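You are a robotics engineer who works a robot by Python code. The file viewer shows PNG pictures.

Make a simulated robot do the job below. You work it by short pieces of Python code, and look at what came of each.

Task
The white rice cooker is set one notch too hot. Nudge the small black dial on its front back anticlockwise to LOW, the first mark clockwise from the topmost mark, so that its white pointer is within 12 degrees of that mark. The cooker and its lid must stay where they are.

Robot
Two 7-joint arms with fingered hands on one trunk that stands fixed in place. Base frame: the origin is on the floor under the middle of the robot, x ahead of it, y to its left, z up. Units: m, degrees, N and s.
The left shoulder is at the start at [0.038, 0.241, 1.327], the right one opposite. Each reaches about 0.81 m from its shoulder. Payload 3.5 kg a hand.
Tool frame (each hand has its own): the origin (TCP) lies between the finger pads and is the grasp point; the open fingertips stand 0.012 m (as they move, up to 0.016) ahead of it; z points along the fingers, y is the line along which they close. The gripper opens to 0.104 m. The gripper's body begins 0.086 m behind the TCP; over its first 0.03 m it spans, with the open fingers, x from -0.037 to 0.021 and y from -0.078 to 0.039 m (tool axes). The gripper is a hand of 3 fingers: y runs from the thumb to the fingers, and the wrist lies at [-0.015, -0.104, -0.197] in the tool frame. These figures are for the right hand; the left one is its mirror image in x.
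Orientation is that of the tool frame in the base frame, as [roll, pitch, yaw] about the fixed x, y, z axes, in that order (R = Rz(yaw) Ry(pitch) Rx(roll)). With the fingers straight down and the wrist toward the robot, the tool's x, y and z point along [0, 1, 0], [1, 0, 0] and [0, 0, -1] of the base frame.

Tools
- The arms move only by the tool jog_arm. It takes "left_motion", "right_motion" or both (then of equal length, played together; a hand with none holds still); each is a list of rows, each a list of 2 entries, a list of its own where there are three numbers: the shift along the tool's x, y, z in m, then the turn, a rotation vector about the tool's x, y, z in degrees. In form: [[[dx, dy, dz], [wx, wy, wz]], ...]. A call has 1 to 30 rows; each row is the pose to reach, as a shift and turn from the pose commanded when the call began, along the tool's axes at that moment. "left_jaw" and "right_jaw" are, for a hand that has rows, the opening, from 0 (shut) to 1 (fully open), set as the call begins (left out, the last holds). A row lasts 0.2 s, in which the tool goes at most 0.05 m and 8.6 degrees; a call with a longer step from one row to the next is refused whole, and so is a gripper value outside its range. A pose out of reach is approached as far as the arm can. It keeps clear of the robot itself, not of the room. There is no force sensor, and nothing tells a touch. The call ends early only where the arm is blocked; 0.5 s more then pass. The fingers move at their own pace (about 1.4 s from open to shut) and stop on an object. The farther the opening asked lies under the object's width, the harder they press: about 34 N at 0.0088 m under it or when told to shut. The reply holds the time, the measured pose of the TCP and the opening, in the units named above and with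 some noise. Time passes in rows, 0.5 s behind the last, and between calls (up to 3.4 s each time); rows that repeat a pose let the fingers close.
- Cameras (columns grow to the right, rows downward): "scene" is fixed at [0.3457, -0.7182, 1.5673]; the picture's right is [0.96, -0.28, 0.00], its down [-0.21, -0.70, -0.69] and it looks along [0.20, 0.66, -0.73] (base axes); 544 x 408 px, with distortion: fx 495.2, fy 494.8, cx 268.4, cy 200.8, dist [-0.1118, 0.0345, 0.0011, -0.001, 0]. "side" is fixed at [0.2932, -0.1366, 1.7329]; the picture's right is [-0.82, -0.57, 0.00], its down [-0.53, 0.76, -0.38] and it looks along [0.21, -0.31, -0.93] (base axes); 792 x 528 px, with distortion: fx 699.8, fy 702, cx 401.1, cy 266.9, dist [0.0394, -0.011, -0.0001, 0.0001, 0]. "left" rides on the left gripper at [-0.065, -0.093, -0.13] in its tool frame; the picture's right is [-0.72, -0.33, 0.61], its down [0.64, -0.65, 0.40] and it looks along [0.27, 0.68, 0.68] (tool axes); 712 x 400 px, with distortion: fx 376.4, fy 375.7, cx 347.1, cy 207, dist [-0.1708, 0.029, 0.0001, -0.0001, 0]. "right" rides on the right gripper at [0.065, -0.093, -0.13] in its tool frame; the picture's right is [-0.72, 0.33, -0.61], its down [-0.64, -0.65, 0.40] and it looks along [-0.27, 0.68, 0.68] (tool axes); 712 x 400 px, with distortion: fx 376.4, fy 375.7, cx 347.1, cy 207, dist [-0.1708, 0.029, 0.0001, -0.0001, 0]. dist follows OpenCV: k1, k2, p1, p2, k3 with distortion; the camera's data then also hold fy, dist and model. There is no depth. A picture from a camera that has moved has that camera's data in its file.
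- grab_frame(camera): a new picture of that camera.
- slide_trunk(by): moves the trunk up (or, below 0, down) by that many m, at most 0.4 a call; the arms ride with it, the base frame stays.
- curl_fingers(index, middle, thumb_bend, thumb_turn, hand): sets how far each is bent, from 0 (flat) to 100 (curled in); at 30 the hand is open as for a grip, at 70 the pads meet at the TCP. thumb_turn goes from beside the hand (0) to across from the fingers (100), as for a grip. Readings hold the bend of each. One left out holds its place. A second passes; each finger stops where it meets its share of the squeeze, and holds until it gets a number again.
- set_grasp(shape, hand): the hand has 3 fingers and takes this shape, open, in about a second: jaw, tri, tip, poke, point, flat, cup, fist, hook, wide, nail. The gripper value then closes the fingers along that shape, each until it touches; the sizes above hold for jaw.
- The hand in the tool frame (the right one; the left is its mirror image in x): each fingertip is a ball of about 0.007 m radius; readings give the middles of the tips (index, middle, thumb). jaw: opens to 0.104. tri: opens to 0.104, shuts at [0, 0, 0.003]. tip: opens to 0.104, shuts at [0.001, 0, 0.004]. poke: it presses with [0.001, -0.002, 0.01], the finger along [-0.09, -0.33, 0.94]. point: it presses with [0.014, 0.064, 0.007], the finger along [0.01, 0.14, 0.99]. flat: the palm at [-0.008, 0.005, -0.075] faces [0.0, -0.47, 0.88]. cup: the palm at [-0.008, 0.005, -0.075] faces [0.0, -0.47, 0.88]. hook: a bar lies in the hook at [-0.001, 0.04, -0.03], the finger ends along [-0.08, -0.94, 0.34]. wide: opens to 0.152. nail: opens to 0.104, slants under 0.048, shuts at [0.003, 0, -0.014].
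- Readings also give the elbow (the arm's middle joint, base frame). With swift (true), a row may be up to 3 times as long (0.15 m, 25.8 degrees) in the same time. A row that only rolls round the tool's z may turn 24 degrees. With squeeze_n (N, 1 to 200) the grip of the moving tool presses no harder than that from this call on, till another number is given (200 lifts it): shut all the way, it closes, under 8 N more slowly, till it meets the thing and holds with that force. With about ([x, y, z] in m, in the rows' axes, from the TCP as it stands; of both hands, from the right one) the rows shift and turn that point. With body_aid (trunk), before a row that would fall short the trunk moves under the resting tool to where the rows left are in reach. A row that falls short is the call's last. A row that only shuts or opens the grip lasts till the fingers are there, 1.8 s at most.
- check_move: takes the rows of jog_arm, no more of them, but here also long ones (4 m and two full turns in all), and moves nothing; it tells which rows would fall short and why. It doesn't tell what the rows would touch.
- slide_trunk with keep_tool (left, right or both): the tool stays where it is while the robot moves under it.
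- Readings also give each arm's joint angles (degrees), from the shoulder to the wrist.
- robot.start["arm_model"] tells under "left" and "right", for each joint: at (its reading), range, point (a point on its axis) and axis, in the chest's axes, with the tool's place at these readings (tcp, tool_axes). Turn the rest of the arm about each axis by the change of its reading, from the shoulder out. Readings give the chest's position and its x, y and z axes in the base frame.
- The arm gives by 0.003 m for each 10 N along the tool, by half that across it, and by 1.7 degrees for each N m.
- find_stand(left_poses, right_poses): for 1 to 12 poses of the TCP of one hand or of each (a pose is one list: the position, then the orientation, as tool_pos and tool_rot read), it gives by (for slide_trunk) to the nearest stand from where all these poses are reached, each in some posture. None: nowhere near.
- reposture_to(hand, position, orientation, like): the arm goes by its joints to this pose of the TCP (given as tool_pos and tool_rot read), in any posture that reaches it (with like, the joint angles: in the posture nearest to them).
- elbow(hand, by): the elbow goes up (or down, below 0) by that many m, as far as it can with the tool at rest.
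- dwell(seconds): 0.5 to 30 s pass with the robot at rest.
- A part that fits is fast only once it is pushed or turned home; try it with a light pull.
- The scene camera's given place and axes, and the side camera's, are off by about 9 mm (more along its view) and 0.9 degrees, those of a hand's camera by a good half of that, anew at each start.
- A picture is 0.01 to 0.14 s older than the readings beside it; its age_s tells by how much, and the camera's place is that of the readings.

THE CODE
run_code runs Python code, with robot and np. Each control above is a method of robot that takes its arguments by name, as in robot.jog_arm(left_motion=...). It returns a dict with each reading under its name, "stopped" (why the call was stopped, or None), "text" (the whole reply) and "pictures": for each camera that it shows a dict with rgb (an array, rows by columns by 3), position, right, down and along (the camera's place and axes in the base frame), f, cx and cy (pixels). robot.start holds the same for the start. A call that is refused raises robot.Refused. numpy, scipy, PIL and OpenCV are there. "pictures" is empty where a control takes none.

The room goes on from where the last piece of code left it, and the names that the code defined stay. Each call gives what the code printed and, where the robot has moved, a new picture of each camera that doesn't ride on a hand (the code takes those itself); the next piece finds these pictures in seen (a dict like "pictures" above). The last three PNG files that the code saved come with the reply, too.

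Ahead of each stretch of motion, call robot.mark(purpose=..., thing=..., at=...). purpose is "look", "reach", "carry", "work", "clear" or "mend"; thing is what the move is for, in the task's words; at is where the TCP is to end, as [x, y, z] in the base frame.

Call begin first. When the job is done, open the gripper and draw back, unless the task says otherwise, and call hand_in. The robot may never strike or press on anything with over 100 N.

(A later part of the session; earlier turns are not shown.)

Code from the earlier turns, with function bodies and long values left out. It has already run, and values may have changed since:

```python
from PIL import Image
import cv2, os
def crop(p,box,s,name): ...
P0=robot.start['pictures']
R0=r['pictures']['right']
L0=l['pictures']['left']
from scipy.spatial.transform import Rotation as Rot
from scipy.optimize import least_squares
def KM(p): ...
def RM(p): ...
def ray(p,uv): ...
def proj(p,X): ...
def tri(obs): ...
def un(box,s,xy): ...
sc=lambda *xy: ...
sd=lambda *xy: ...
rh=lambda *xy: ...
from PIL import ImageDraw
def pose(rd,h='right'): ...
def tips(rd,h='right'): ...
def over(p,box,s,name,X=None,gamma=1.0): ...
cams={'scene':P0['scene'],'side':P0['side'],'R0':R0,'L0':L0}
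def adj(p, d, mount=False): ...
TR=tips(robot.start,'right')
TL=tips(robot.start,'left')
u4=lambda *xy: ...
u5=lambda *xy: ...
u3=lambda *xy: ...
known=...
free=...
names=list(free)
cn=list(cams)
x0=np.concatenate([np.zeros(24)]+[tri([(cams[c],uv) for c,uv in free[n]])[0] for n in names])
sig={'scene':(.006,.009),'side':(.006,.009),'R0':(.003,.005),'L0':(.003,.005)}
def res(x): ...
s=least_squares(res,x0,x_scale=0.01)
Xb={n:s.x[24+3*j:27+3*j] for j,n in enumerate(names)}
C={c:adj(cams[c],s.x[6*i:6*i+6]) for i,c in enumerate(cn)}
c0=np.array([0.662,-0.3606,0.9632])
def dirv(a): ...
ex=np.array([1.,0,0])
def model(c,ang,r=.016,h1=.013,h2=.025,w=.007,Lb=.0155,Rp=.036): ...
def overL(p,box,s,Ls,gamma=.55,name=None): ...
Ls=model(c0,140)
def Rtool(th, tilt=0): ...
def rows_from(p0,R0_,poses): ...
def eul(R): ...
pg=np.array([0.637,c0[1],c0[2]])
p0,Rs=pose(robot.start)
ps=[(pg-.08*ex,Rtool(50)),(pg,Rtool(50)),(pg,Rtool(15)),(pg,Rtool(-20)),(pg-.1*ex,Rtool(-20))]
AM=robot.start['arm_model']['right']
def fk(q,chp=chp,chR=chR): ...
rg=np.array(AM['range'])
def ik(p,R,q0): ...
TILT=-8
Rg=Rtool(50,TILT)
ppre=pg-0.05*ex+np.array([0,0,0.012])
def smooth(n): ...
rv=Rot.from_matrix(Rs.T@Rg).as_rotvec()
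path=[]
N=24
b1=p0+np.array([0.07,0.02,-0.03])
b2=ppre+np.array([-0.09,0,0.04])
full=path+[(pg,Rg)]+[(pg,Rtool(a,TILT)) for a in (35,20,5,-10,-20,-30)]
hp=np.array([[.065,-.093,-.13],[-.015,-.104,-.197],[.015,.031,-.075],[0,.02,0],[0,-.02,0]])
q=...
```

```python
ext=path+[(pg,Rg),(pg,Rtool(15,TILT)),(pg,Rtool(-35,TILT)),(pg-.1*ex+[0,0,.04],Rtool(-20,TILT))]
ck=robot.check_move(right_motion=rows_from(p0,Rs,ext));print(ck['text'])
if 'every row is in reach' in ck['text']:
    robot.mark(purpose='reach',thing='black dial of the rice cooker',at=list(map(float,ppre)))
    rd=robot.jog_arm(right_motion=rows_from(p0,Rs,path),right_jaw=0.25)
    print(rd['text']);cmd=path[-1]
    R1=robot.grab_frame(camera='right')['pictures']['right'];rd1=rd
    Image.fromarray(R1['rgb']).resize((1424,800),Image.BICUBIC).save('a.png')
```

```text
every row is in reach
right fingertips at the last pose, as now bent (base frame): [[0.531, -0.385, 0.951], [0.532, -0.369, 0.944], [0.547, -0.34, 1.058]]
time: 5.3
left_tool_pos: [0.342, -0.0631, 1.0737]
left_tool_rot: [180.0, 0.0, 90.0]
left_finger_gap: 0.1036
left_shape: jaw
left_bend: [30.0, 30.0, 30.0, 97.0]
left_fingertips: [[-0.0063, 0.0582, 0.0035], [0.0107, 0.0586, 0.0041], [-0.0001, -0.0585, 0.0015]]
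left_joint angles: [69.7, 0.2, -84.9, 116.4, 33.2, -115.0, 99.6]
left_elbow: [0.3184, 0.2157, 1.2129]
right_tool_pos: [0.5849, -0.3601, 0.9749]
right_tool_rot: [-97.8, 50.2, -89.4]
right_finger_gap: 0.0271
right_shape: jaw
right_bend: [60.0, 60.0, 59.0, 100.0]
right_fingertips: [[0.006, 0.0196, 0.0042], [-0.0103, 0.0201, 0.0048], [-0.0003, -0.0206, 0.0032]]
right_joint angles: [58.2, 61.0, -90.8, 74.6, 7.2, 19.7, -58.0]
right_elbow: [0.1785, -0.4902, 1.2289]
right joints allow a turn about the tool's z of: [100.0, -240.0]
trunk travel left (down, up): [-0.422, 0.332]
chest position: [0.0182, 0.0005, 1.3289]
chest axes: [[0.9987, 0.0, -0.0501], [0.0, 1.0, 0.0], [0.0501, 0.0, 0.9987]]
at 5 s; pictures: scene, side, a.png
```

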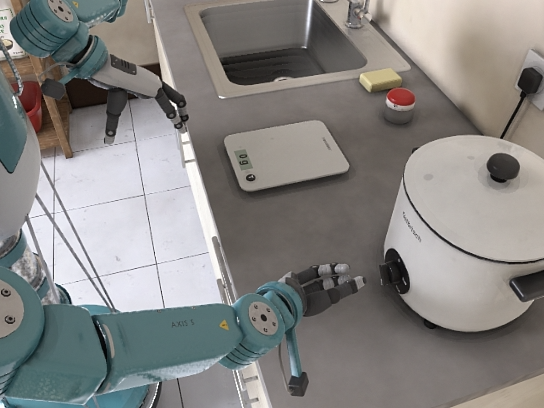

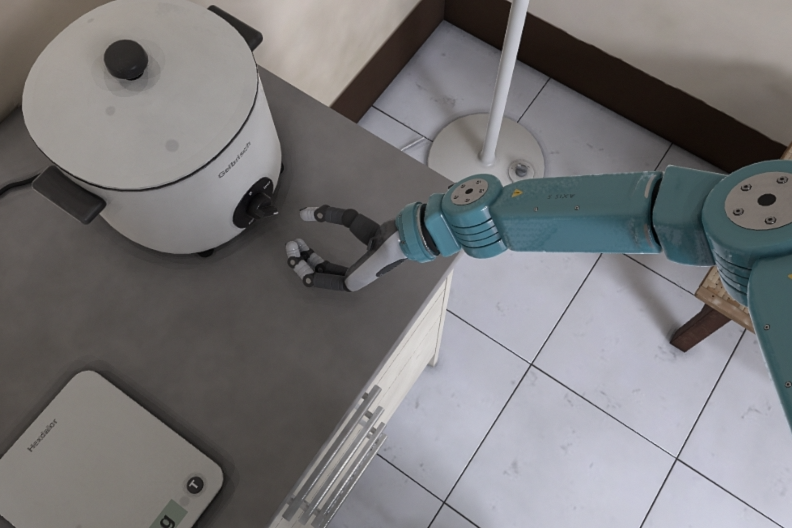

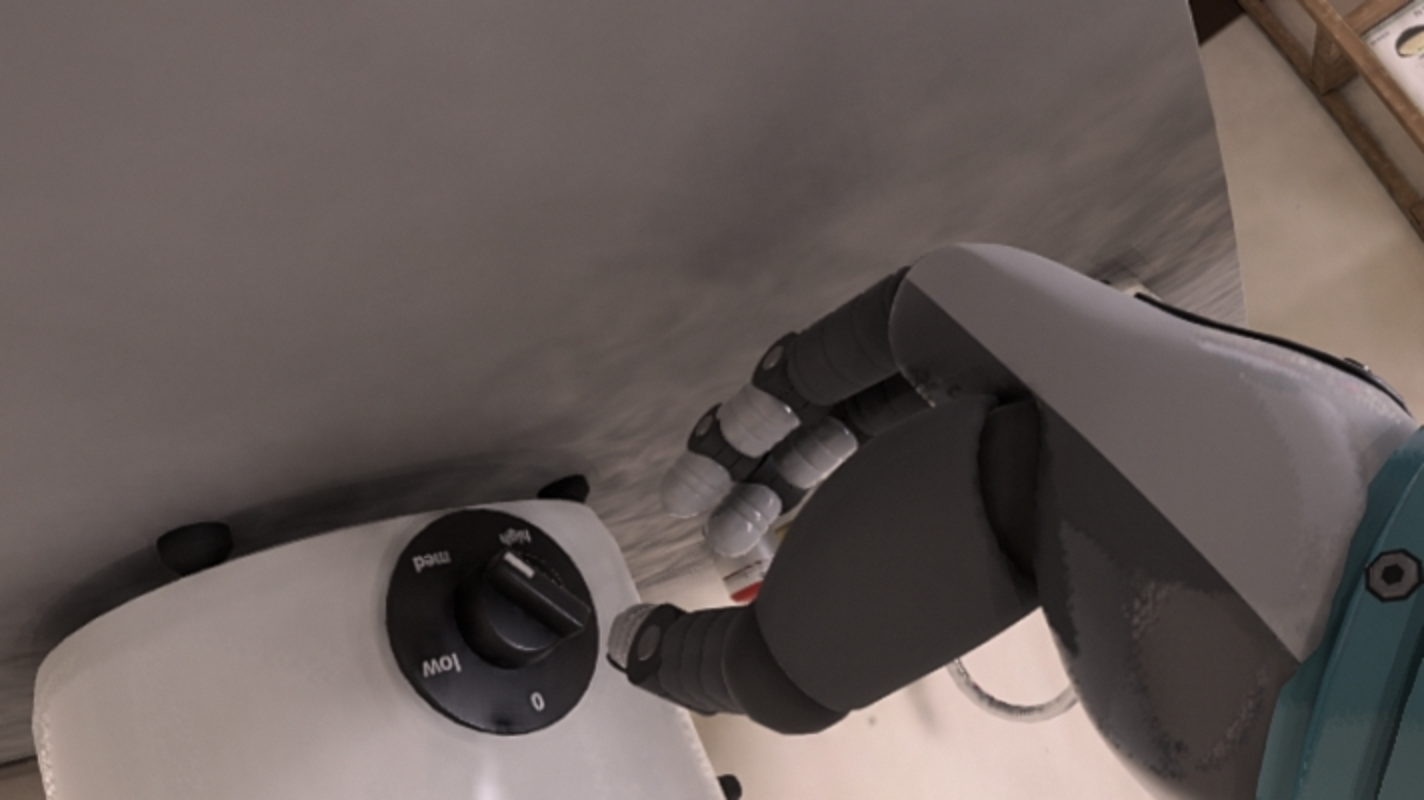

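```python
S1=dict(seen)
dR=s.x[12:18]
T1=tips(rd1)
over(adj(R1,dR),(180,190,400,380),6,'a.png',np.vstack([T1]+[Xb[n] for n in ['O','LOW','HIGH','WARM','ptr']]),gamma=.6)
over(adj(S1['side'],s.x[6:12]),(225,170,395,305),7,'b.png',T1,gamma=.7)
over(adj(S1['scene'],s.x[0:6]),(275,235,425,335),8,'c.png',T1,gamma=.7)
```

```text
at 5 s; pictures: a.png, b.png, c.png
```

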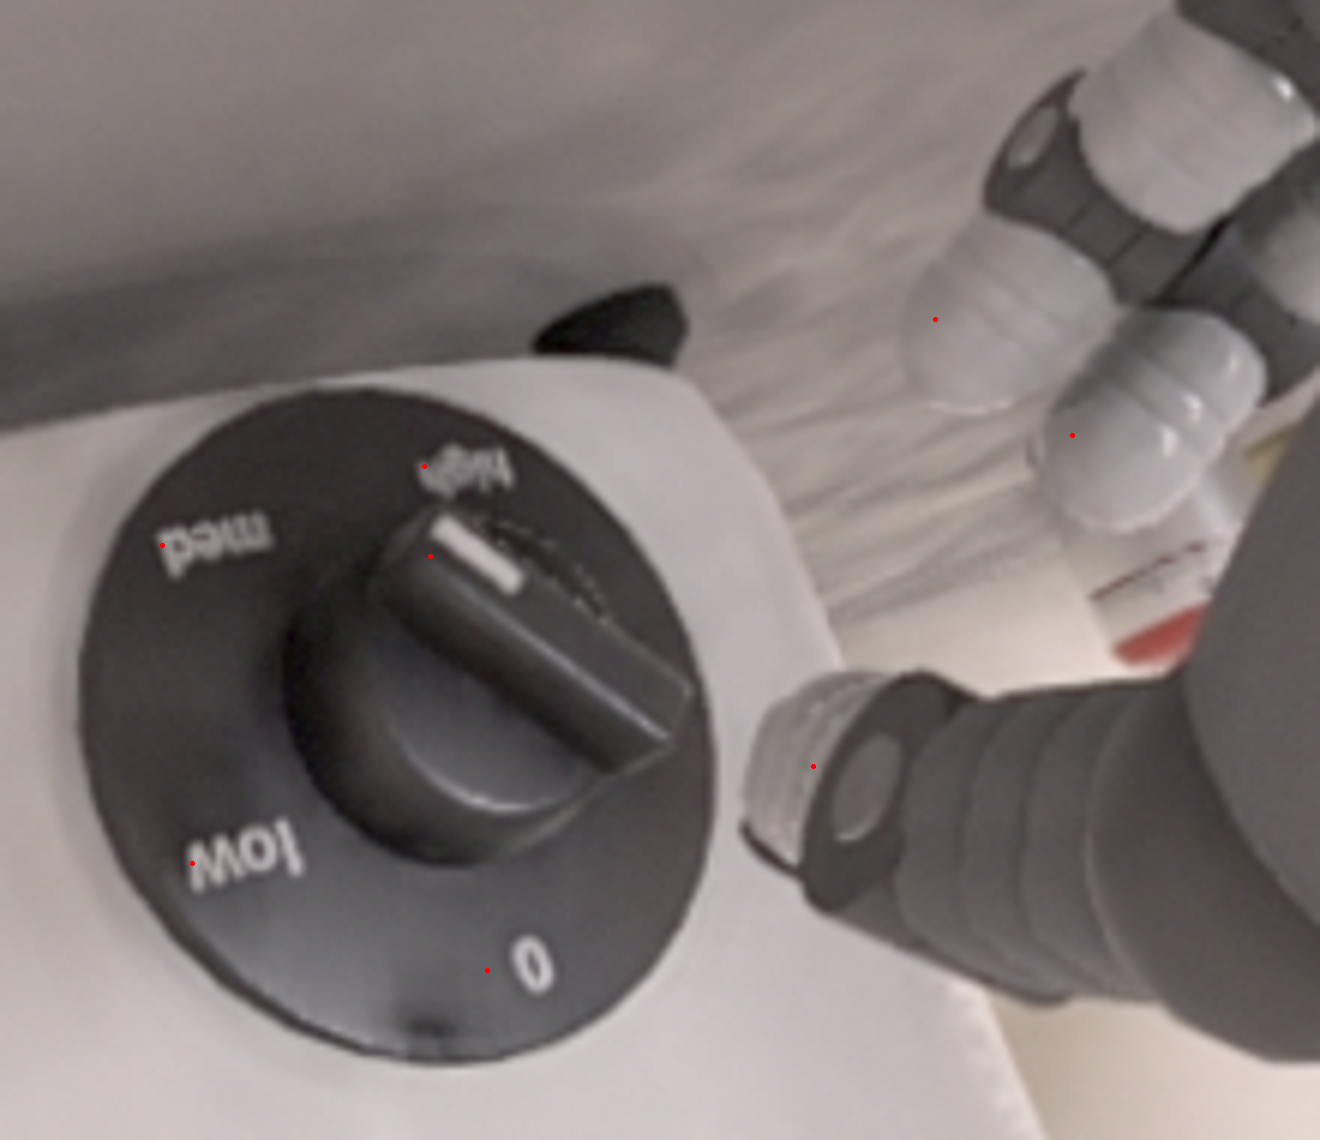

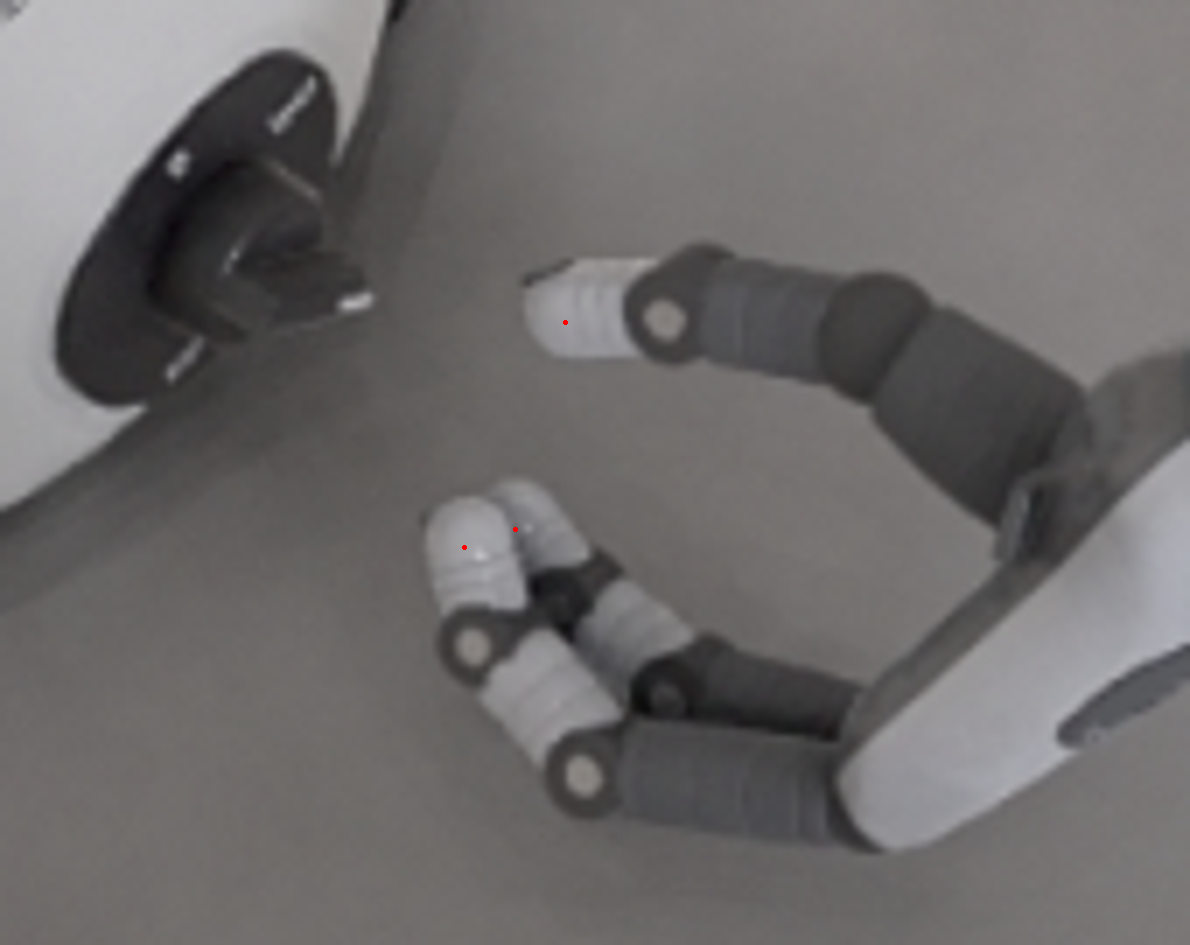

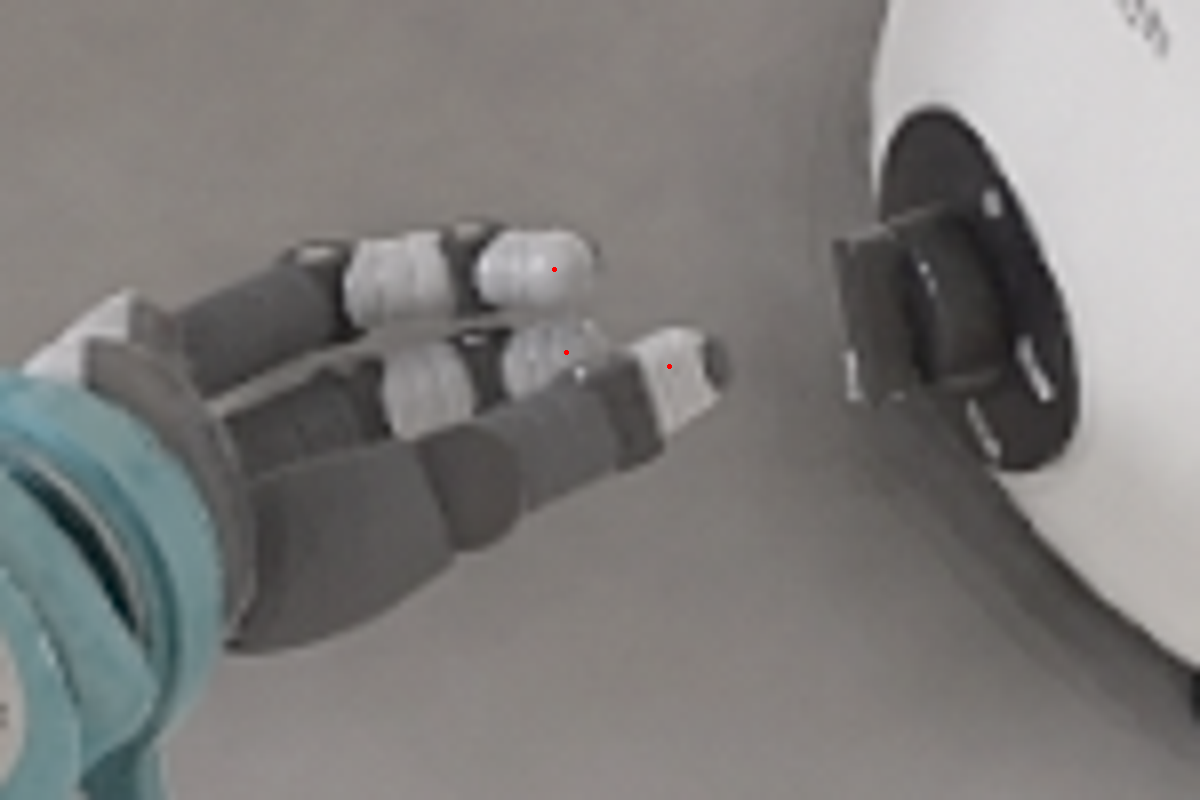

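```python
g=robot.grab_frame(camera='right');print(g['text'],g.keys())
p1,Rr1=pose(rd1)
print('cam from readings',p1+Rr1@np.array([.065,-.093,-.13]),R1['position'],g['pictures']['right']['position'],R1['age_s'])
R1b=g['pictures']['right']
a=cv2.cvtColor(R1['rgb'],cv2.COLOR_RGB2GRAY)[240:380,170:300].astype(np.float32);b=cv2.cvtColor(R1b['rgb'],cv2.COLOR_RGB2GRAY)[240:380,170:300].astype(np.float32)
print('shift',cv2.phaseCorrelate(a,b))
r6=lambda *xy:un((180,190),6,xy);s7=lambda *xy:un((225,170),7,xy);c8=lambda *xy:un((275,235),8,xy)
cams2=dict(cams);cams2['R1']=R1
known2=known+[('R1',T1[0],r6(968,345),1.),('R1',T1[1],r6(1108,463),1.),('R1',T1[2],r6(812,765),3.),
('side',T1[2],s7(573,309),.7),('side',T1[1],s7(470,540),.7),('side',T1[0],s7(521,521),.8),
('scene',T1[1],c8(551,270),.7),('scene',T1[0],c8(565,358),.8),('scene',T1[2],c8(676,372),.8)]
free2={k:list(v) for k,v in free.items()}
for n,xy in {'O':(533,964),'LOW':(245,853),'HIGH':(217,540),'WARM':(467,468),'ptr':(478,553)}.items(): free2[n].append(('R1',r6(*xy)))
free2['mPIP']=[('side',s7(583,776)),('scene',c8(318,253))]
free2['mDIP']=[('side',s7(474,648)),('scene',c8(468,231))]
names2=list(free2)
def getC(x):
    C={c:adj(cams2[c],x[6*i:6*i+6]) for i,c in enumerate(cn)}
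    C['R1']=adj(adj(R1,x[12:18]),x[24:30]);return C
def res2(x):
    C=getC(x);out=[]
    for i,c in enumerate(cn): out+=list(x[6*i:6*i+3]/sig[c][0])+list(x[6*i+3:6*i+6]/sig[c][1])
    out+=list(x[24:27]/.0005)+list(x[27:30]/.002)
    for c,Xk,uv,sg in known2: out+=list((proj(C[c],Xk)[0]-uv)/sg)
    for j,n in enumerate(names2):
        for c,uv in free2[n]: out+=list((proj(C[c],x[30+3*j:33+3*j])[0]-uv)/(1.5 if n=='lidknob' else .5))
    return np.array(out)
x0=np.concatenate([s.x[:24],np.zeros(6)]+[tri([(cams2[c],uv) for c,uv in free2[n]])[0] for n in names2])
s2=least_squares(res2,x0,x_scale=.01);print(s2.cost);print(s2.x[:30].reshape(5,6))
X2={n:s2.x[30+3*j:33+3*j] for j,n in enumerate(names2)};C2=getC(s2.x)
for n in names2: print(n,X2[n], Rr1.T@(X2[n]-p1) if n[0]=='m' else '')
print(np.round(s2.fun,1))
```

```text
taken dict_keys(['stopped', 'text', 'taken', 'pictures'])
cam from readings [ 0.47   -0.4873  0.9952] [ 0.4701 -0.4864  0.9955] [ 0.4701 -0.4864  0.9955] 0.02
shift ((0.49729746638401195, 0.016981322802095633), 1.0010370957017436)
25.992762050738037
[[ 0.0031  0.0013 -0.0044  0.0104  0.0072 -0.0068]
 [ 0.0046 -0.0047 -0.0005 -0.0101 -0.0028 -0.0041]
 [ 0.001  -0.0015 -0.0051 -0.0048 -0.0013 -0.0016]
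 [ 0.0036  0.0008 -0.0003 -0.0008  0.0039  0.0003]
 [-0.0007 -0.0006 -0.0002  0.0018 -0.0029 -0.    ]]
O [ 0.6622 -0.3584  0.9896] 
LOW [ 0.6623 -0.3841  0.9708] 
HIGH [ 0.6623 -0.3764  0.9405] 
WARM [ 0.6626 -0.3442  0.9378] 
ptr [ 0.6372 -0.3653  0.9536] 
plate [ 0.6653 -0.3584  0.9623] 
T [ 0.514  -0.0639  0.9284] 
G [ 0.6659 -0.3357  1.0637] 
h [ 0.6639 -0.382   1.0643] 
corner [ 0.4296 -0.5478  0.9104] 
lidknob [ 0.7811 -0.3586  1.1516] 
mPIP [ 0.5471 -0.3159  0.9626] [-0.0192  0.0468 -0.0313]
mDIP [ 0.5745 -0.3225  0.9678] [-0.0187  0.0346 -0.0053]
[ 0.5  0.2 -0.7  1.2  0.8 -0.8  0.8 -0.8 -0.1 -1.1 -0.3 -0.5  0.3 -0.5
 -1.7 -1.  -0.3 -0.3  1.2  0.3 -0.1 -0.2  0.8  0.1 -1.5 -1.2 -0.3  0.9
 -1.5 -0.  -0.3  0.2 -0.3  0.7  0.6 -0.1  1.   0.6  0.9 -1.1  1.6 -0.5
  1.7  0.9  0.6  0.2 -0.1 -0.8 -1.  -1.6  2.1  1.  -0.2  0.7  0.1 -0.7
  0.2 -0.5  1.4  0.6  0.9 -0.1 -0.3 -0.1 -0.1 -0.   0.   0.6  0.5 -0.1
 -0.1 -0.  -0.1  0.4  0.1  0.7 -0.2 -0.5 -0.3  0.3 -0.5  0.1 -0.6 -0.3
 -0.4  0.2  0.1 -0.5  0.1 -0.2  0.1 -0.2 -0.2  0.1 -0.2  0.6  0.3  0.1
 -0.1  0.1 -0.  -0.6 -0.1 -0.2 -0.1  0.6 -0.5 -0.5 -0.5 -0.5  0.2  0.
 -0.3  0.3 -0.1  0.5  0.5  0.1  0.1 -0.7 -0.   0.6 -0.  -0.   0.  -0.
  0.2 -0.1  0.1  0.2 -0.2 -0.1 -0.3  0.1 -0.1 -0.1 -0.2  0.1]
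at 5 s; pictures: none, as the robot has not moved
```

```python
def onz(p,uv,z):
    o,d=ray(p,uv);return o+d*(z-o[2])/d[2]
for z in (0.905,0.91,0.915,0.92):
    print('z',z)
    print(' front R1',[onz(C2['R1'],un((0,0),2,xy),z)[:2] for xy in [(1188,10),(1225,170),(1245,310)]])
    print(' front side',[onz(C2['side'],u5(*xy),z)[:2] for xy in [(262,481),(150,640),(20,810)]])
    print(' front R0',[onz(C2['R0'],u3(*xy),z)[:2] for xy in [(917,1014),(600,770),(300,535)]])
    print(' front scene',[onz(C2['scene'],u4(*xy),z)[:2] for xy in [(632,1035),(490,600),(400,275)]])
    print(' end R0',[onz(C2['R0'],u3(*xy),z)[:2] for xy in [(917,1014),(1040,750),(1240,295)]])
    print(' end side',[onz(C2['side'],xy,z)[:2] for xy in [(492,206),(400,149),(270,69)]])
    print(' end scene',[onz(C2['scene'],xy,z)[:2] for xy in [(450,407),(543,374)]])
# feet
im=Image.new('RGB',(1440,960))
for i,(p,b) in enumerate([(C2['R1'],(70,250,130,300)),(C2['R1'],(255,225,315,275)),(C2['R0'],(228,55,268,88)),(C2['R0'],(300,125,340,158)),(C2['side'],(185,235,225,268)),(C2['scene'],(410,310,450,343))]):
    im.paste(over(p,b,8 if i<2 else 12,None,None,.6),(480*(i%3),480*(i//3)))
im.save('a.png')
```

```text
z 0.905
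 front R1 [array([ 0.4271, -0.2723]), array([ 0.4272, -0.0901]), array([0.4331, 0.7043])]
 front side [array([ 0.4305, -0.5505]), array([ 0.4299, -0.4952]), array([ 0.4316, -0.4367])]
 front R0 [array([ 0.432 , -0.5504]), array([ 0.4352, -0.3984]), array([ 0.4329, -0.268 ])]
 front scene [array([ 0.4304, -0.3579]), array([ 0.4254, -0.129 ]), array([0.4275, 0.111 ])]
 end R0 [array([ 0.432 , -0.5504]), array([ 0.5741, -0.5514]), array([ 1.0423, -0.5479])]
 end side [array([ 0.4303, -0.5502]), array([ 0.5793, -0.5518]), array([ 0.8064, -0.553 ])]
 end scene [array([ 0.6635, -0.5552]), array([ 0.8202, -0.5559])]
z 0.91
 front R1 [array([ 0.4293, -0.2843]), array([ 0.4293, -0.1123]), array([0.4349, 0.6382])]
 front side [array([ 0.4296, -0.548 ]), array([ 0.4291, -0.4931]), array([ 0.4307, -0.4349])]
 front R0 [array([ 0.4298, -0.548 ]), array([ 0.4329, -0.3981]), array([ 0.4306, -0.2694])]
 front scene [array([ 0.4298, -0.3607]), array([ 0.4248, -0.1335]), array([0.4269, 0.1047])]
 end R0 [array([ 0.4298, -0.548 ]), array([ 0.5699, -0.549 ]), array([ 1.032 , -0.5456])]
 end side [array([ 0.4295, -0.5478]), array([ 0.5775, -0.5493]), array([ 0.8033, -0.5505])]
 end scene [array([ 0.6611, -0.5564]), array([ 0.8166, -0.5572])]
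z 0.915
 front R1 [array([ 0.4314, -0.2964]), array([ 0.4315, -0.1344]), array([0.4367, 0.572 ])]
 front side [array([ 0.4288, -0.5456]), array([ 0.4283, -0.491 ]), array([ 0.4299, -0.4332])]
 front R0 [array([ 0.4275, -0.5457]), array([ 0.4306, -0.3978]), array([ 0.4283, -0.2708])]
 front scene [array([ 0.4292, -0.3634]), array([ 0.4242, -0.1379]), array([0.4263, 0.0984])]
 end R0 [array([ 0.4275, -0.5457]), array([ 0.5658, -0.5467]), array([ 1.0217, -0.5433])]
 end side [array([ 0.4286, -0.5453]), array([ 0.5758, -0.5469]), array([ 0.8002, -0.548 ])]
 end scene [array([ 0.6587, -0.5577]), array([ 0.8131, -0.5584])]
z 0.92
 front R1 [array([ 0.4336, -0.3085]), array([ 0.4336, -0.1566]), array([0.4385, 0.5059])]
 front side [array([ 0.428 , -0.5431]), array([ 0.4275, -0.4888]), array([ 0.429 , -0.4314])]
 front R0 [array([ 0.4252, -0.5434]), array([ 0.4282, -0.3975]), array([ 0.426 , -0.2721])]
 front scene [array([ 0.4285, -0.3662]), array([ 0.4237, -0.1424]), array([0.4257, 0.0921])]
 end R0 [array([ 0.4252, -0.5434]), array([ 0.5616, -0.5444]), array([ 1.0114, -0.541 ])]
 end side [array([ 0.4278, -0.5429]), array([ 0.5741, -0.5444]), array([ 0.7971, -0.5456])]
 end scene [array([ 0.6563, -0.559 ]), array([ 0.8095, -0.5597])]
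at 5 s; pictures: a.png
```

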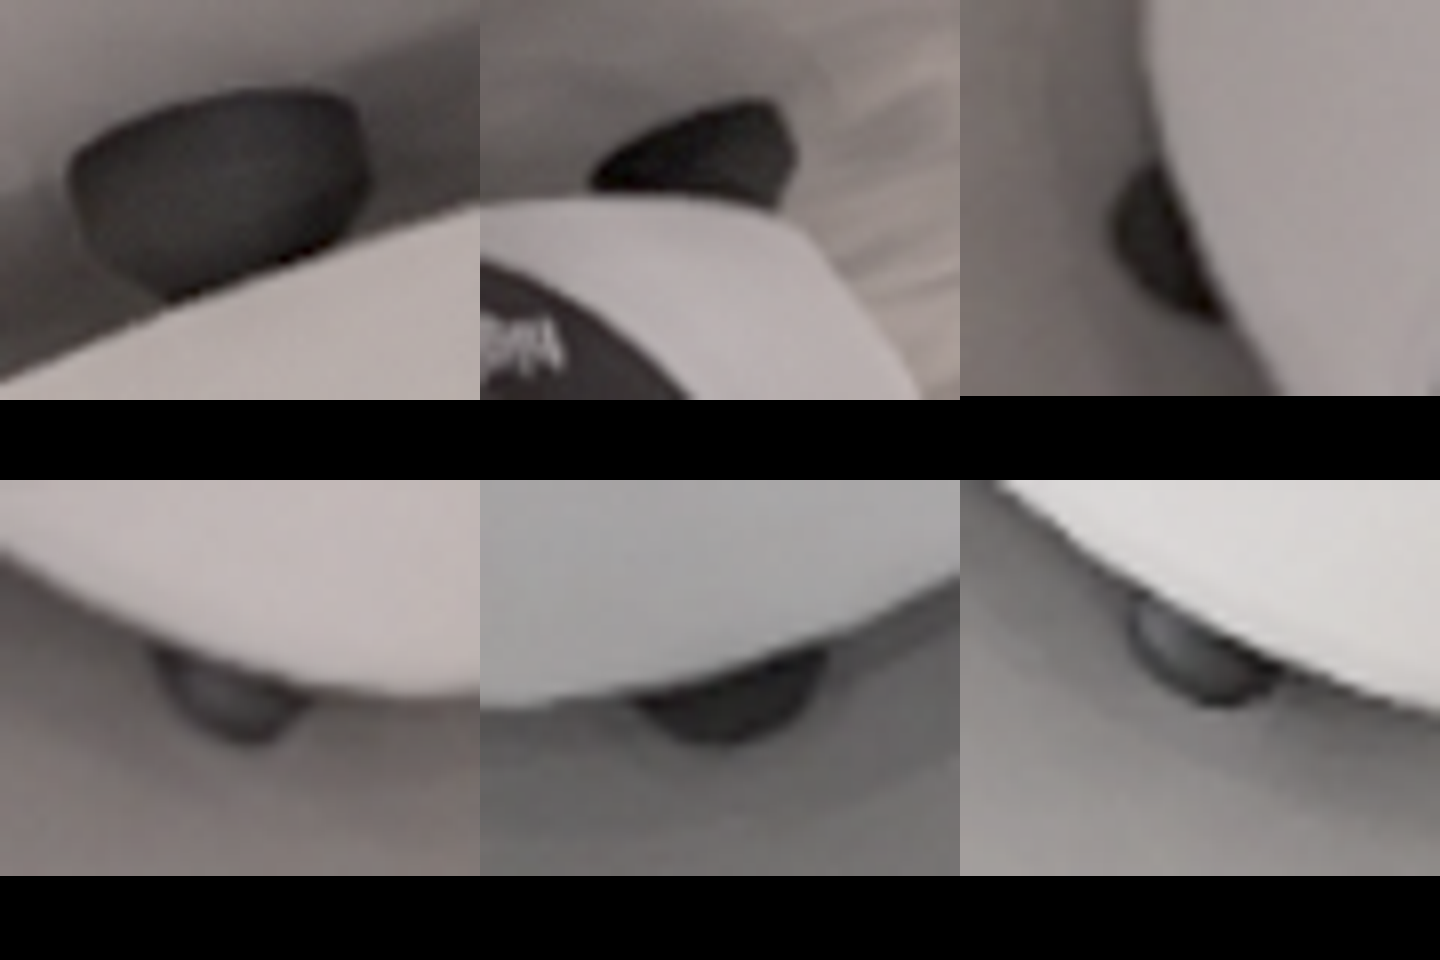

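```python
obs=[('R1',un((70,250),8,xy)) for xy in [(72,160),(130,122),(200,98),(280,88),(345,97)]]+[('R0',un((300,125),12,xy)) for xy in [(180,235),(215,258),(255,265)]]+[('scene',un((410,310),12,(x-960,y-480))) for x,y in [(1135,645),(1165,685),(1215,708),(1260,695)]]
def f(x):
    a=np.radians(np.arange(0,360,.5));c=np.c_[x[0]+x[3]*np.cos(a),x[1]+x[3]*np.sin(a),x[2]+0*a]
    return [np.min(np.linalg.norm(proj(C2[k],c)-uv,axis=1)) for k,uv in obs]+[(x[3]-.011)/.003]
o=least_squares(f,[.715,-.43,.907,.011],x_scale=.01,diff_step=1e-4);print(o.x,o.fun)
c0=np.array([0.6623,-0.3584,0.9620])
Ls=model(c0,140,r=.0168,h1=.0125,h2=.0245,w=.007,Lb=.016)
overL(C2['R1'],(185,245,310,375),8,Ls,name='a.png')
for n in ['O','LOW','HIGH','WARM','ptr']:
    d=X2[n]-c0;print(n,d,np.degrees(np.arctan2(-d[1],d[2])),np.hypot(d[1],d[2]))
def onx(p,uv,x):
    o,d=ray(p,uv);return o+d*(x-o[0])/d[0]
for xy in [(438,522),(518,585),(692,688),(668,742)]: print(onx(C2['R1'],r6(*xy),0.6373)-c0)
```

```text
[ 0.699  -0.4306  0.9097  0.0106] [ 0.2627  0.21    0.0551  0.0651  0.0588  0.4982  0.129   0.2461  0.1741
  0.0402  0.1797  0.3447 -0.1392]
O [-0.0001 -0.      0.0276] 0.009945432597734087 0.02760115127451847
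LOW [ 0.     -0.0257  0.0088] 71.1484249366209 0.027140865364559084
HIGH [-0.     -0.018  -0.0215] 140.08944643346803 0.027978865176024367
WARM [ 0.0003  0.0142 -0.0242] -149.6804569589569 0.02807320520130595
ptr [-0.0251 -0.0069 -0.0084] 140.54041402267947 0.010927171159702978
[-0.025  -0.0099 -0.0122]
[-0.025  -0.0038 -0.0046]
[-0.025   0.0113  0.0093]
[-0.025   0.0061  0.0136]
at 5 s; pictures: a.png
```

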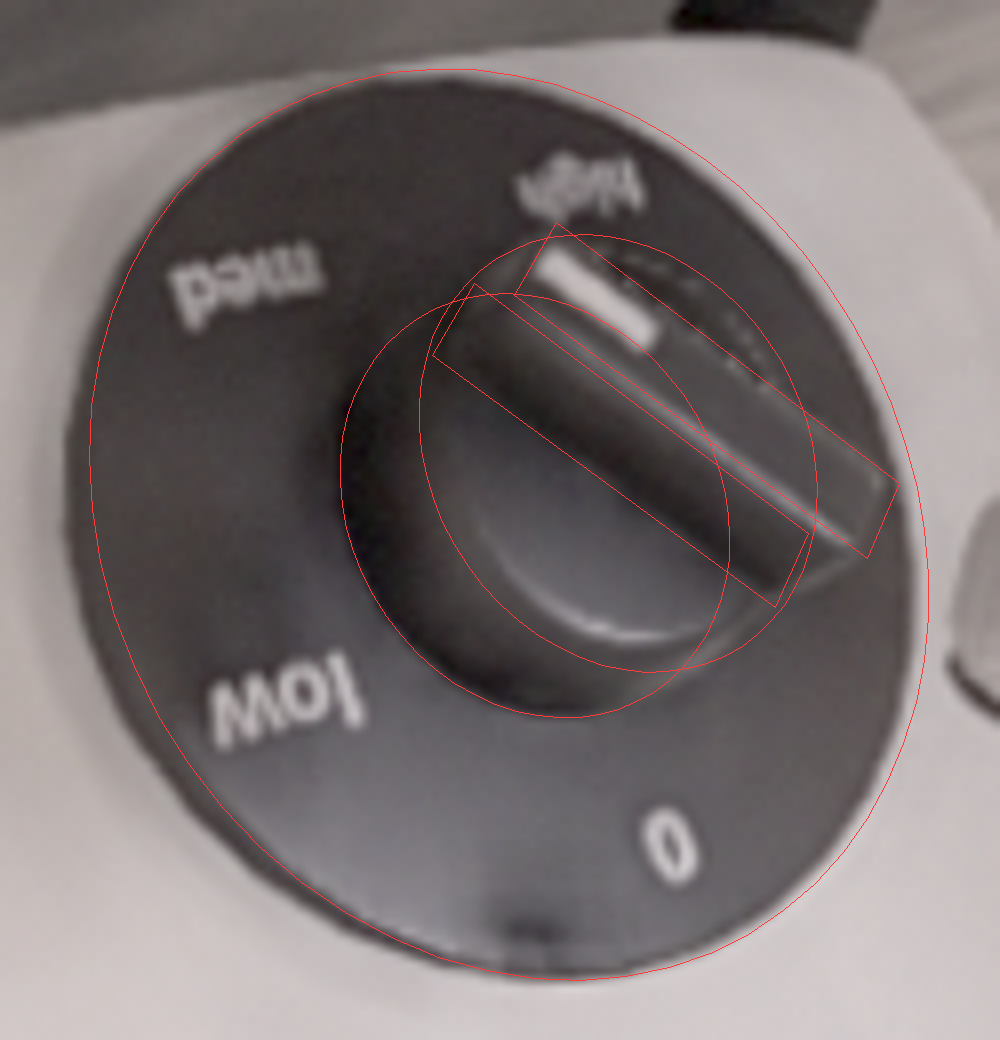

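```python
pg=np.array([0.6378,c0[1],c0[2]])
pcur=p1.copy();Rcur=Rg
wp=[]
for t in smooth(8):
    u=min(1,t/0.7);u=3*u*u-2*u**3
    p=np.array([pcur[0]+(pg[0]-pcur[0])*t,*(pcur[1:]+(pg[1:]-pcur[1:])*u)])
    wp.append((p,Rg))
robot.mark(purpose='reach',thing='black dial of the rice cooker',at=list(map(float,pg)))
rd2=robot.jog_arm(right_motion=rows_from(pcur,Rcur,wp))
print(rd2['text'])
R2=robot.grab_frame(camera='right')['pictures']['right']
dR=s2.x[12:18]
def hc(p): return adj(adj(p,dR),s2.x[24:30])
overL(hc(R2),(250,170,450,370),5,Ls,name='a.png')
S2={k:robot.grab_frame(camera=k)['pictures'][k] for k in ('scene','side')}
overL(adj(S2['side'],s2.x[6:12]),(225,170,325,270),9,Ls[1:],name='b.png')
overL(adj(S2['scene'],s2.x[0:6]),(335,235,425,315),10,Ls[1:],name='c.png')
```

```text
time: 7.4
left_tool_pos: [0.3418, -0.0631, 1.0737]
left_tool_rot: [180.0, 0.0, 90.0]
left_finger_gap: 0.1036
left_shape: jaw
left_bend: [30.0, 30.0, 30.0, 97.0]
left_fingertips: [[-0.0063, 0.0582, 0.0035], [0.0107, 0.0586, 0.0041], [-0.0001, -0.0585, 0.0015]]
left_joint angles: [69.7, 0.2, -84.9, 116.4, 33.2, -115.0, 99.6]
left_elbow: [0.3184, 0.2157, 1.2129]
right_tool_pos: [0.6386, -0.3565, 0.9642]
right_tool_rot: [-97.8, 50.1, -89.6]
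right_finger_gap: 0.0272
right_shape: jaw
right_bend: [60.0, 60.0, 59.0, 100.0]
right_fingertips: [[0.006, 0.0196, 0.0042], [-0.0103, 0.0201, 0.0048], [-0.0003, -0.0206, 0.0032]]
right_joint angles: [61.9, 49.1, -93.6, 55.2, 4.8, 27.1, -52.8]
right_elbow: [0.2237, -0.4505, 1.2138]
right joints allow a turn about the tool's z of: [30.0, -180.0]
trunk travel left (down, up): [-0.422, 0.332]
chest position: [0.018, 0.0005, 1.3289]
chest axes: [[0.9987, 0.0, -0.05], [0.0, 1.0, 0.0], [0.05, 0.0, 0.9987]]
at 7 s; pictures: scene, side, a.png, b.png, c.png
```

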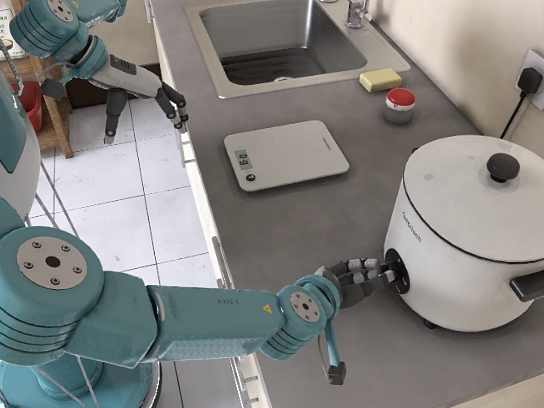

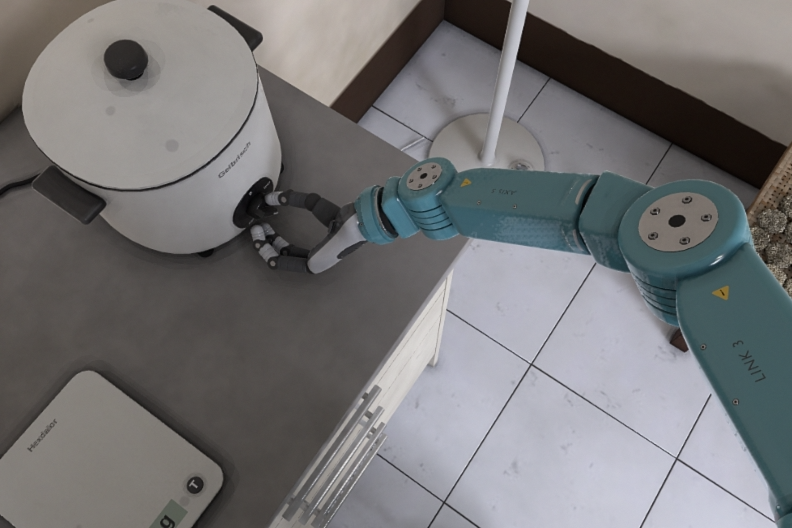

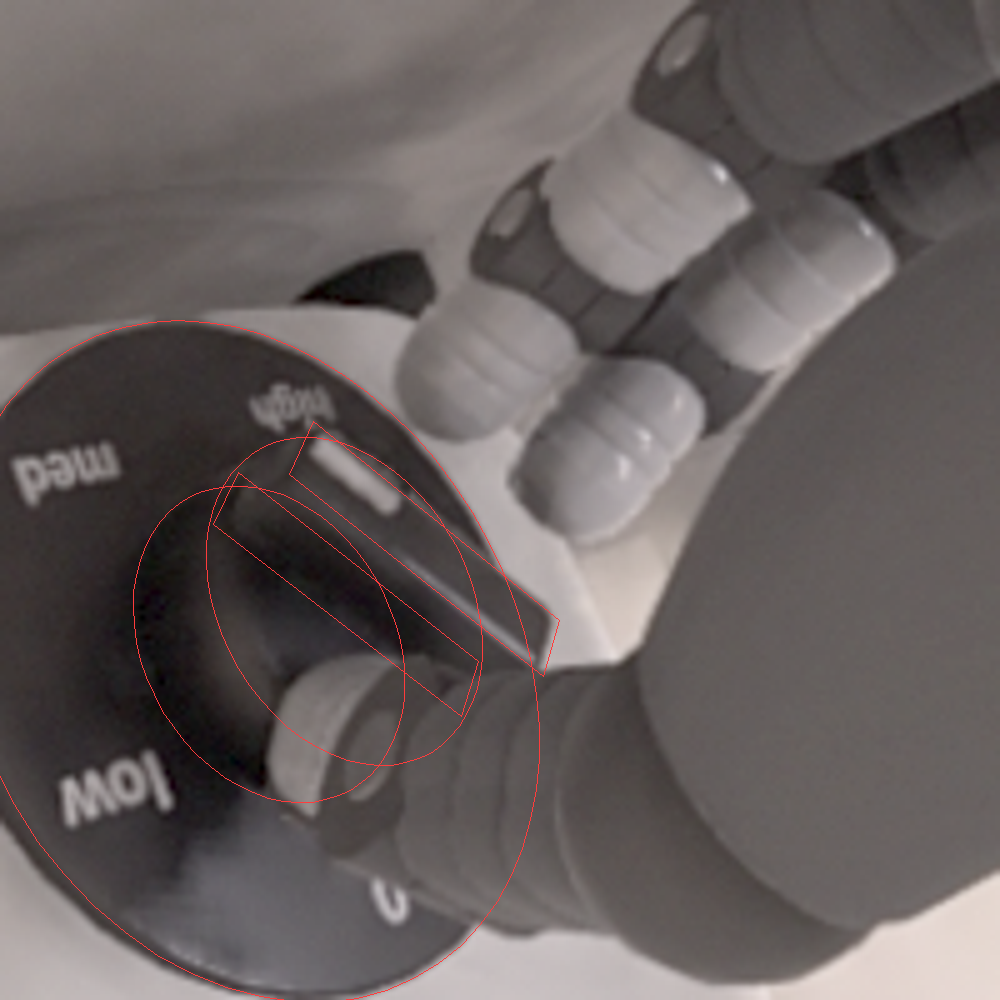

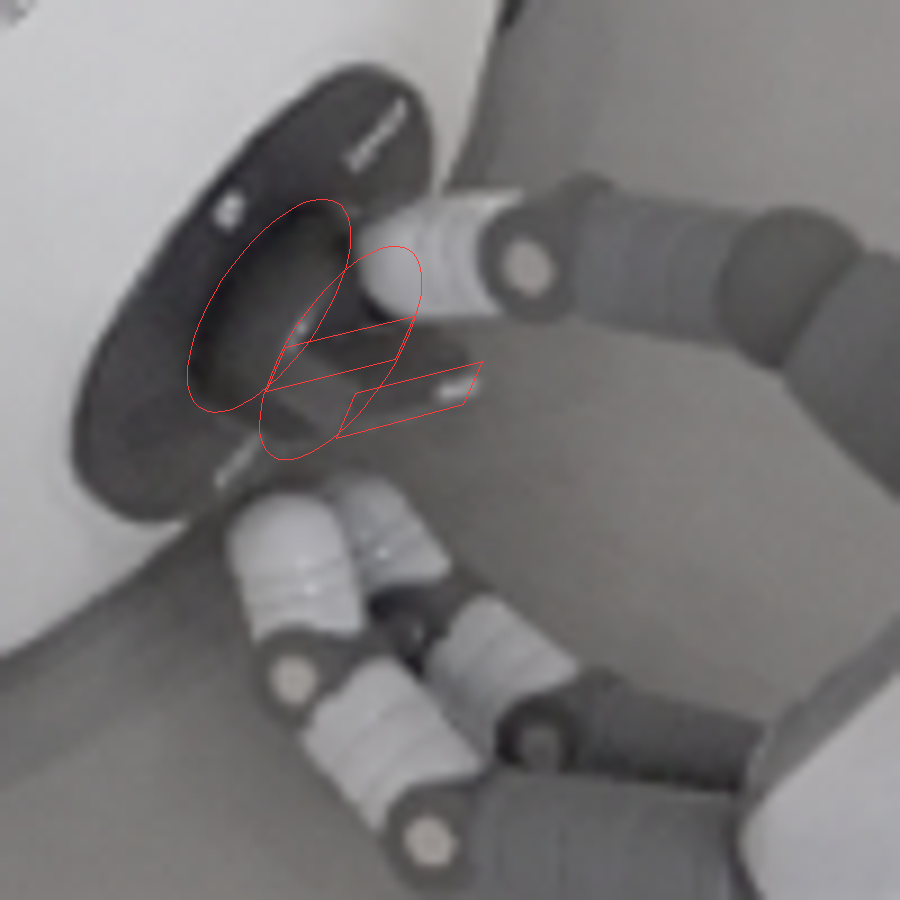

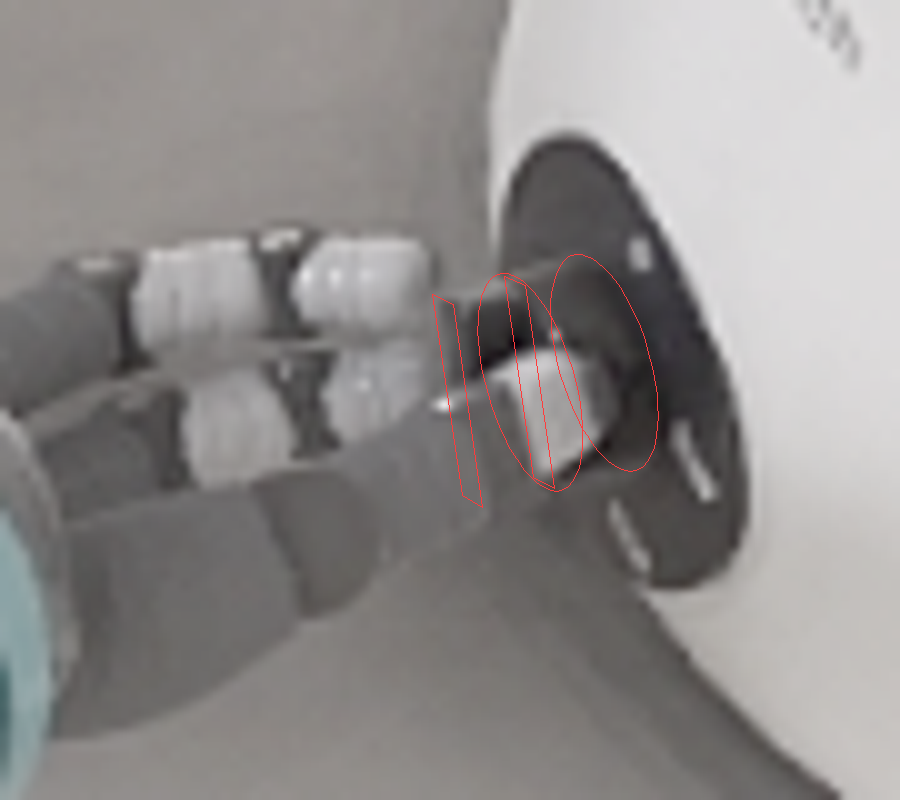

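```python
p2,Rr2=pose(rd2)
print('tcp from camera',np.array(R2['position'])-Rr2@np.array([.065,-.093,-.13]),p2)
print('fk',fk(rd2['right_joint angles'],np.array(rd2['chest position']),np.array(rd2['chest axes']).T)[0],fk(rd1['right_joint angles'],np.array(rd1['chest position']),np.array(rd1['chest axes']).T)[0])
h5=lambda *xy:un((250,170),5,xy);s9=lambda *xy:un((225,170),9,xy);c10=lambda *xy:un((335,235),10,xy)
H=hc(R2)
ti=tri([(H,h5(455,385)),(C2['side'],s9(368,530)),(C2['scene'],c10(388,395))])
tm=tri([(H,h5(573,485)),(C2['side'],s9(287,548)),(C2['scene'],c10(378,285))])
tt=tri([(H,h5(327,738)),(C2['side'],s9(418,257)),(C2['scene'],c10(560,405))])
ptr=tri([(H,h5(357,478)),(C2['side'],s9(458,388))])
print(ptr,X2['ptr'])
for t,tr in zip((ti,tm,tt),tips(rd2)):
    d=t[0]-c0;print(t,tr,'along bar',d@dirv(140),'across',d@dirv(50),'| readings',(tr-c0)@dirv(140),(tr-c0)@dirv(50))
```

```text
tcp from camera [ 0.6372 -0.3557  0.9637] [ 0.6386 -0.3565  0.9642]
fk [ 0.6383 -0.3568  0.9632] [ 0.5852 -0.3606  0.974 ]
(array([ 0.6366, -0.3653,  0.9542]), [0.0004, 0.0004]) [ 0.6372 -0.3653  0.9536]
(array([ 0.6371, -0.3445,  0.9459]), [0.0014, 0.0006, 0.0014]) [ 0.64   -0.345   0.9468] along bar 0.0033963099565835157 across -0.020943386689980494 | readings 0.0030519535578905975 -0.02004826978556173
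(array([ 0.6384, -0.3328,  0.9588]), [0.001, 0.0007, 0.0014]) [ 0.6405 -0.3341  0.9589] along bar -0.014013470460568857 across -0.021713113856506924 | readings -0.013251220675183657 -0.020599236057323344
(array([ 0.6453, -0.3718,  0.9746]), [0.0004, 0.0007, 0.0008]) [ 0.6447 -0.3716  0.9772] along bar -0.0010610279263621328 across 0.01836436516967248 | readings -0.0031987405013494032 0.019902068057075496
at 7 s; pictures: none, as the robot has not moved
```

```python
d=0.0038*dirv(140)+0.0007*dirv(50)+0.0007*ex
pgrip=c0*[0,1,1]+[0.638,0,0]+0.0008*dirv(140)
robot.mark(purpose='reach',thing='black dial of the rice cooker',at=list(map(float,pgrip)))
ra=robot.jog_arm(right_motion=rows_from(np.zeros(3),Rg,[(d,Rg)]),right_jaw=0.17)
print(ra['right_tool_pos'],ra['right_finger_gap'])
rd3=robot.jog_arm(right_motion=[[[0,0,0],[0,0,0]]],right_jaw=0.0,squeeze_n=20)
print(rd3['text'])
def views(ang,c=c0):
    Lm=model(c,ang,r=.0168,h1=.0125,h2=.0245,w=.007,Lb=.016)
    F={k:robot.grab_frame(camera=k)['pictures'][k] for k in ('scene','side','right')}
    over(hc(F['right']),(230,180,430,380),5,'a.png',None,.55)
    overL(adj(F['side'],s2.x[6:12]),(225,170,325,270),9,Lm[3:],name='b.png')
    overL(adj(F['scene'],s2.x[0:6]),(335,235,425,315),10,Lm[3:],name='c.png')
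    return F
F3=views(140)
```

```text
[0.6393, -0.363, 0.9628] 0.0173
time: 8.6
left_tool_pos: [0.3403, -0.0642, 1.0742]
left_tool_rot: [180.0, 0.0, 90.1]
left_finger_gap: 0.1036
left_shape: jaw
left_bend: [30.0, 30.0, 30.0, 97.0]
left_fingertips: [[-0.0063, 0.0582, 0.0035], [0.0107, 0.0586, 0.0041], [-0.0001, -0.0585, 0.0015]]
left_joint angles: [69.7, 0.2, -84.9, 116.4, 33.2, -115.0, 99.6]
left_elbow: [0.3172, 0.2134, 1.2127]
right_tool_pos: [0.6394, -0.3628, 0.963]
right_tool_rot: [-97.3, 50.2, -89.5]
right_finger_gap: 0.0159
right_shape: jaw
right_bend: [69.0, 67.0, 64.0, 100.0]
right_fingertips: [[0.0058, 0.0114, 0.0022], [-0.0106, 0.0126, 0.0019], [-0.0026, -0.0119, 0.0028]]
right_joint angles: [61.4, 48.8, -93.1, 53.8, 5.0, 28.0, -53.2]
right_elbow: [0.2238, -0.447, 1.2121]
right joints allow a turn about the tool's z of: [30.0, -180.0]
trunk travel left (down, up): [-0.422, 0.332]
chest position: [0.0169, -0.0006, 1.3287]
chest axes: [[0.9988, 0.0, -0.0496], [0.0, 1.0, 0.0], [0.0496, 0.0, 0.9988]]
at 9 s; pictures: scene, side, a.png, b.png, c.png
```

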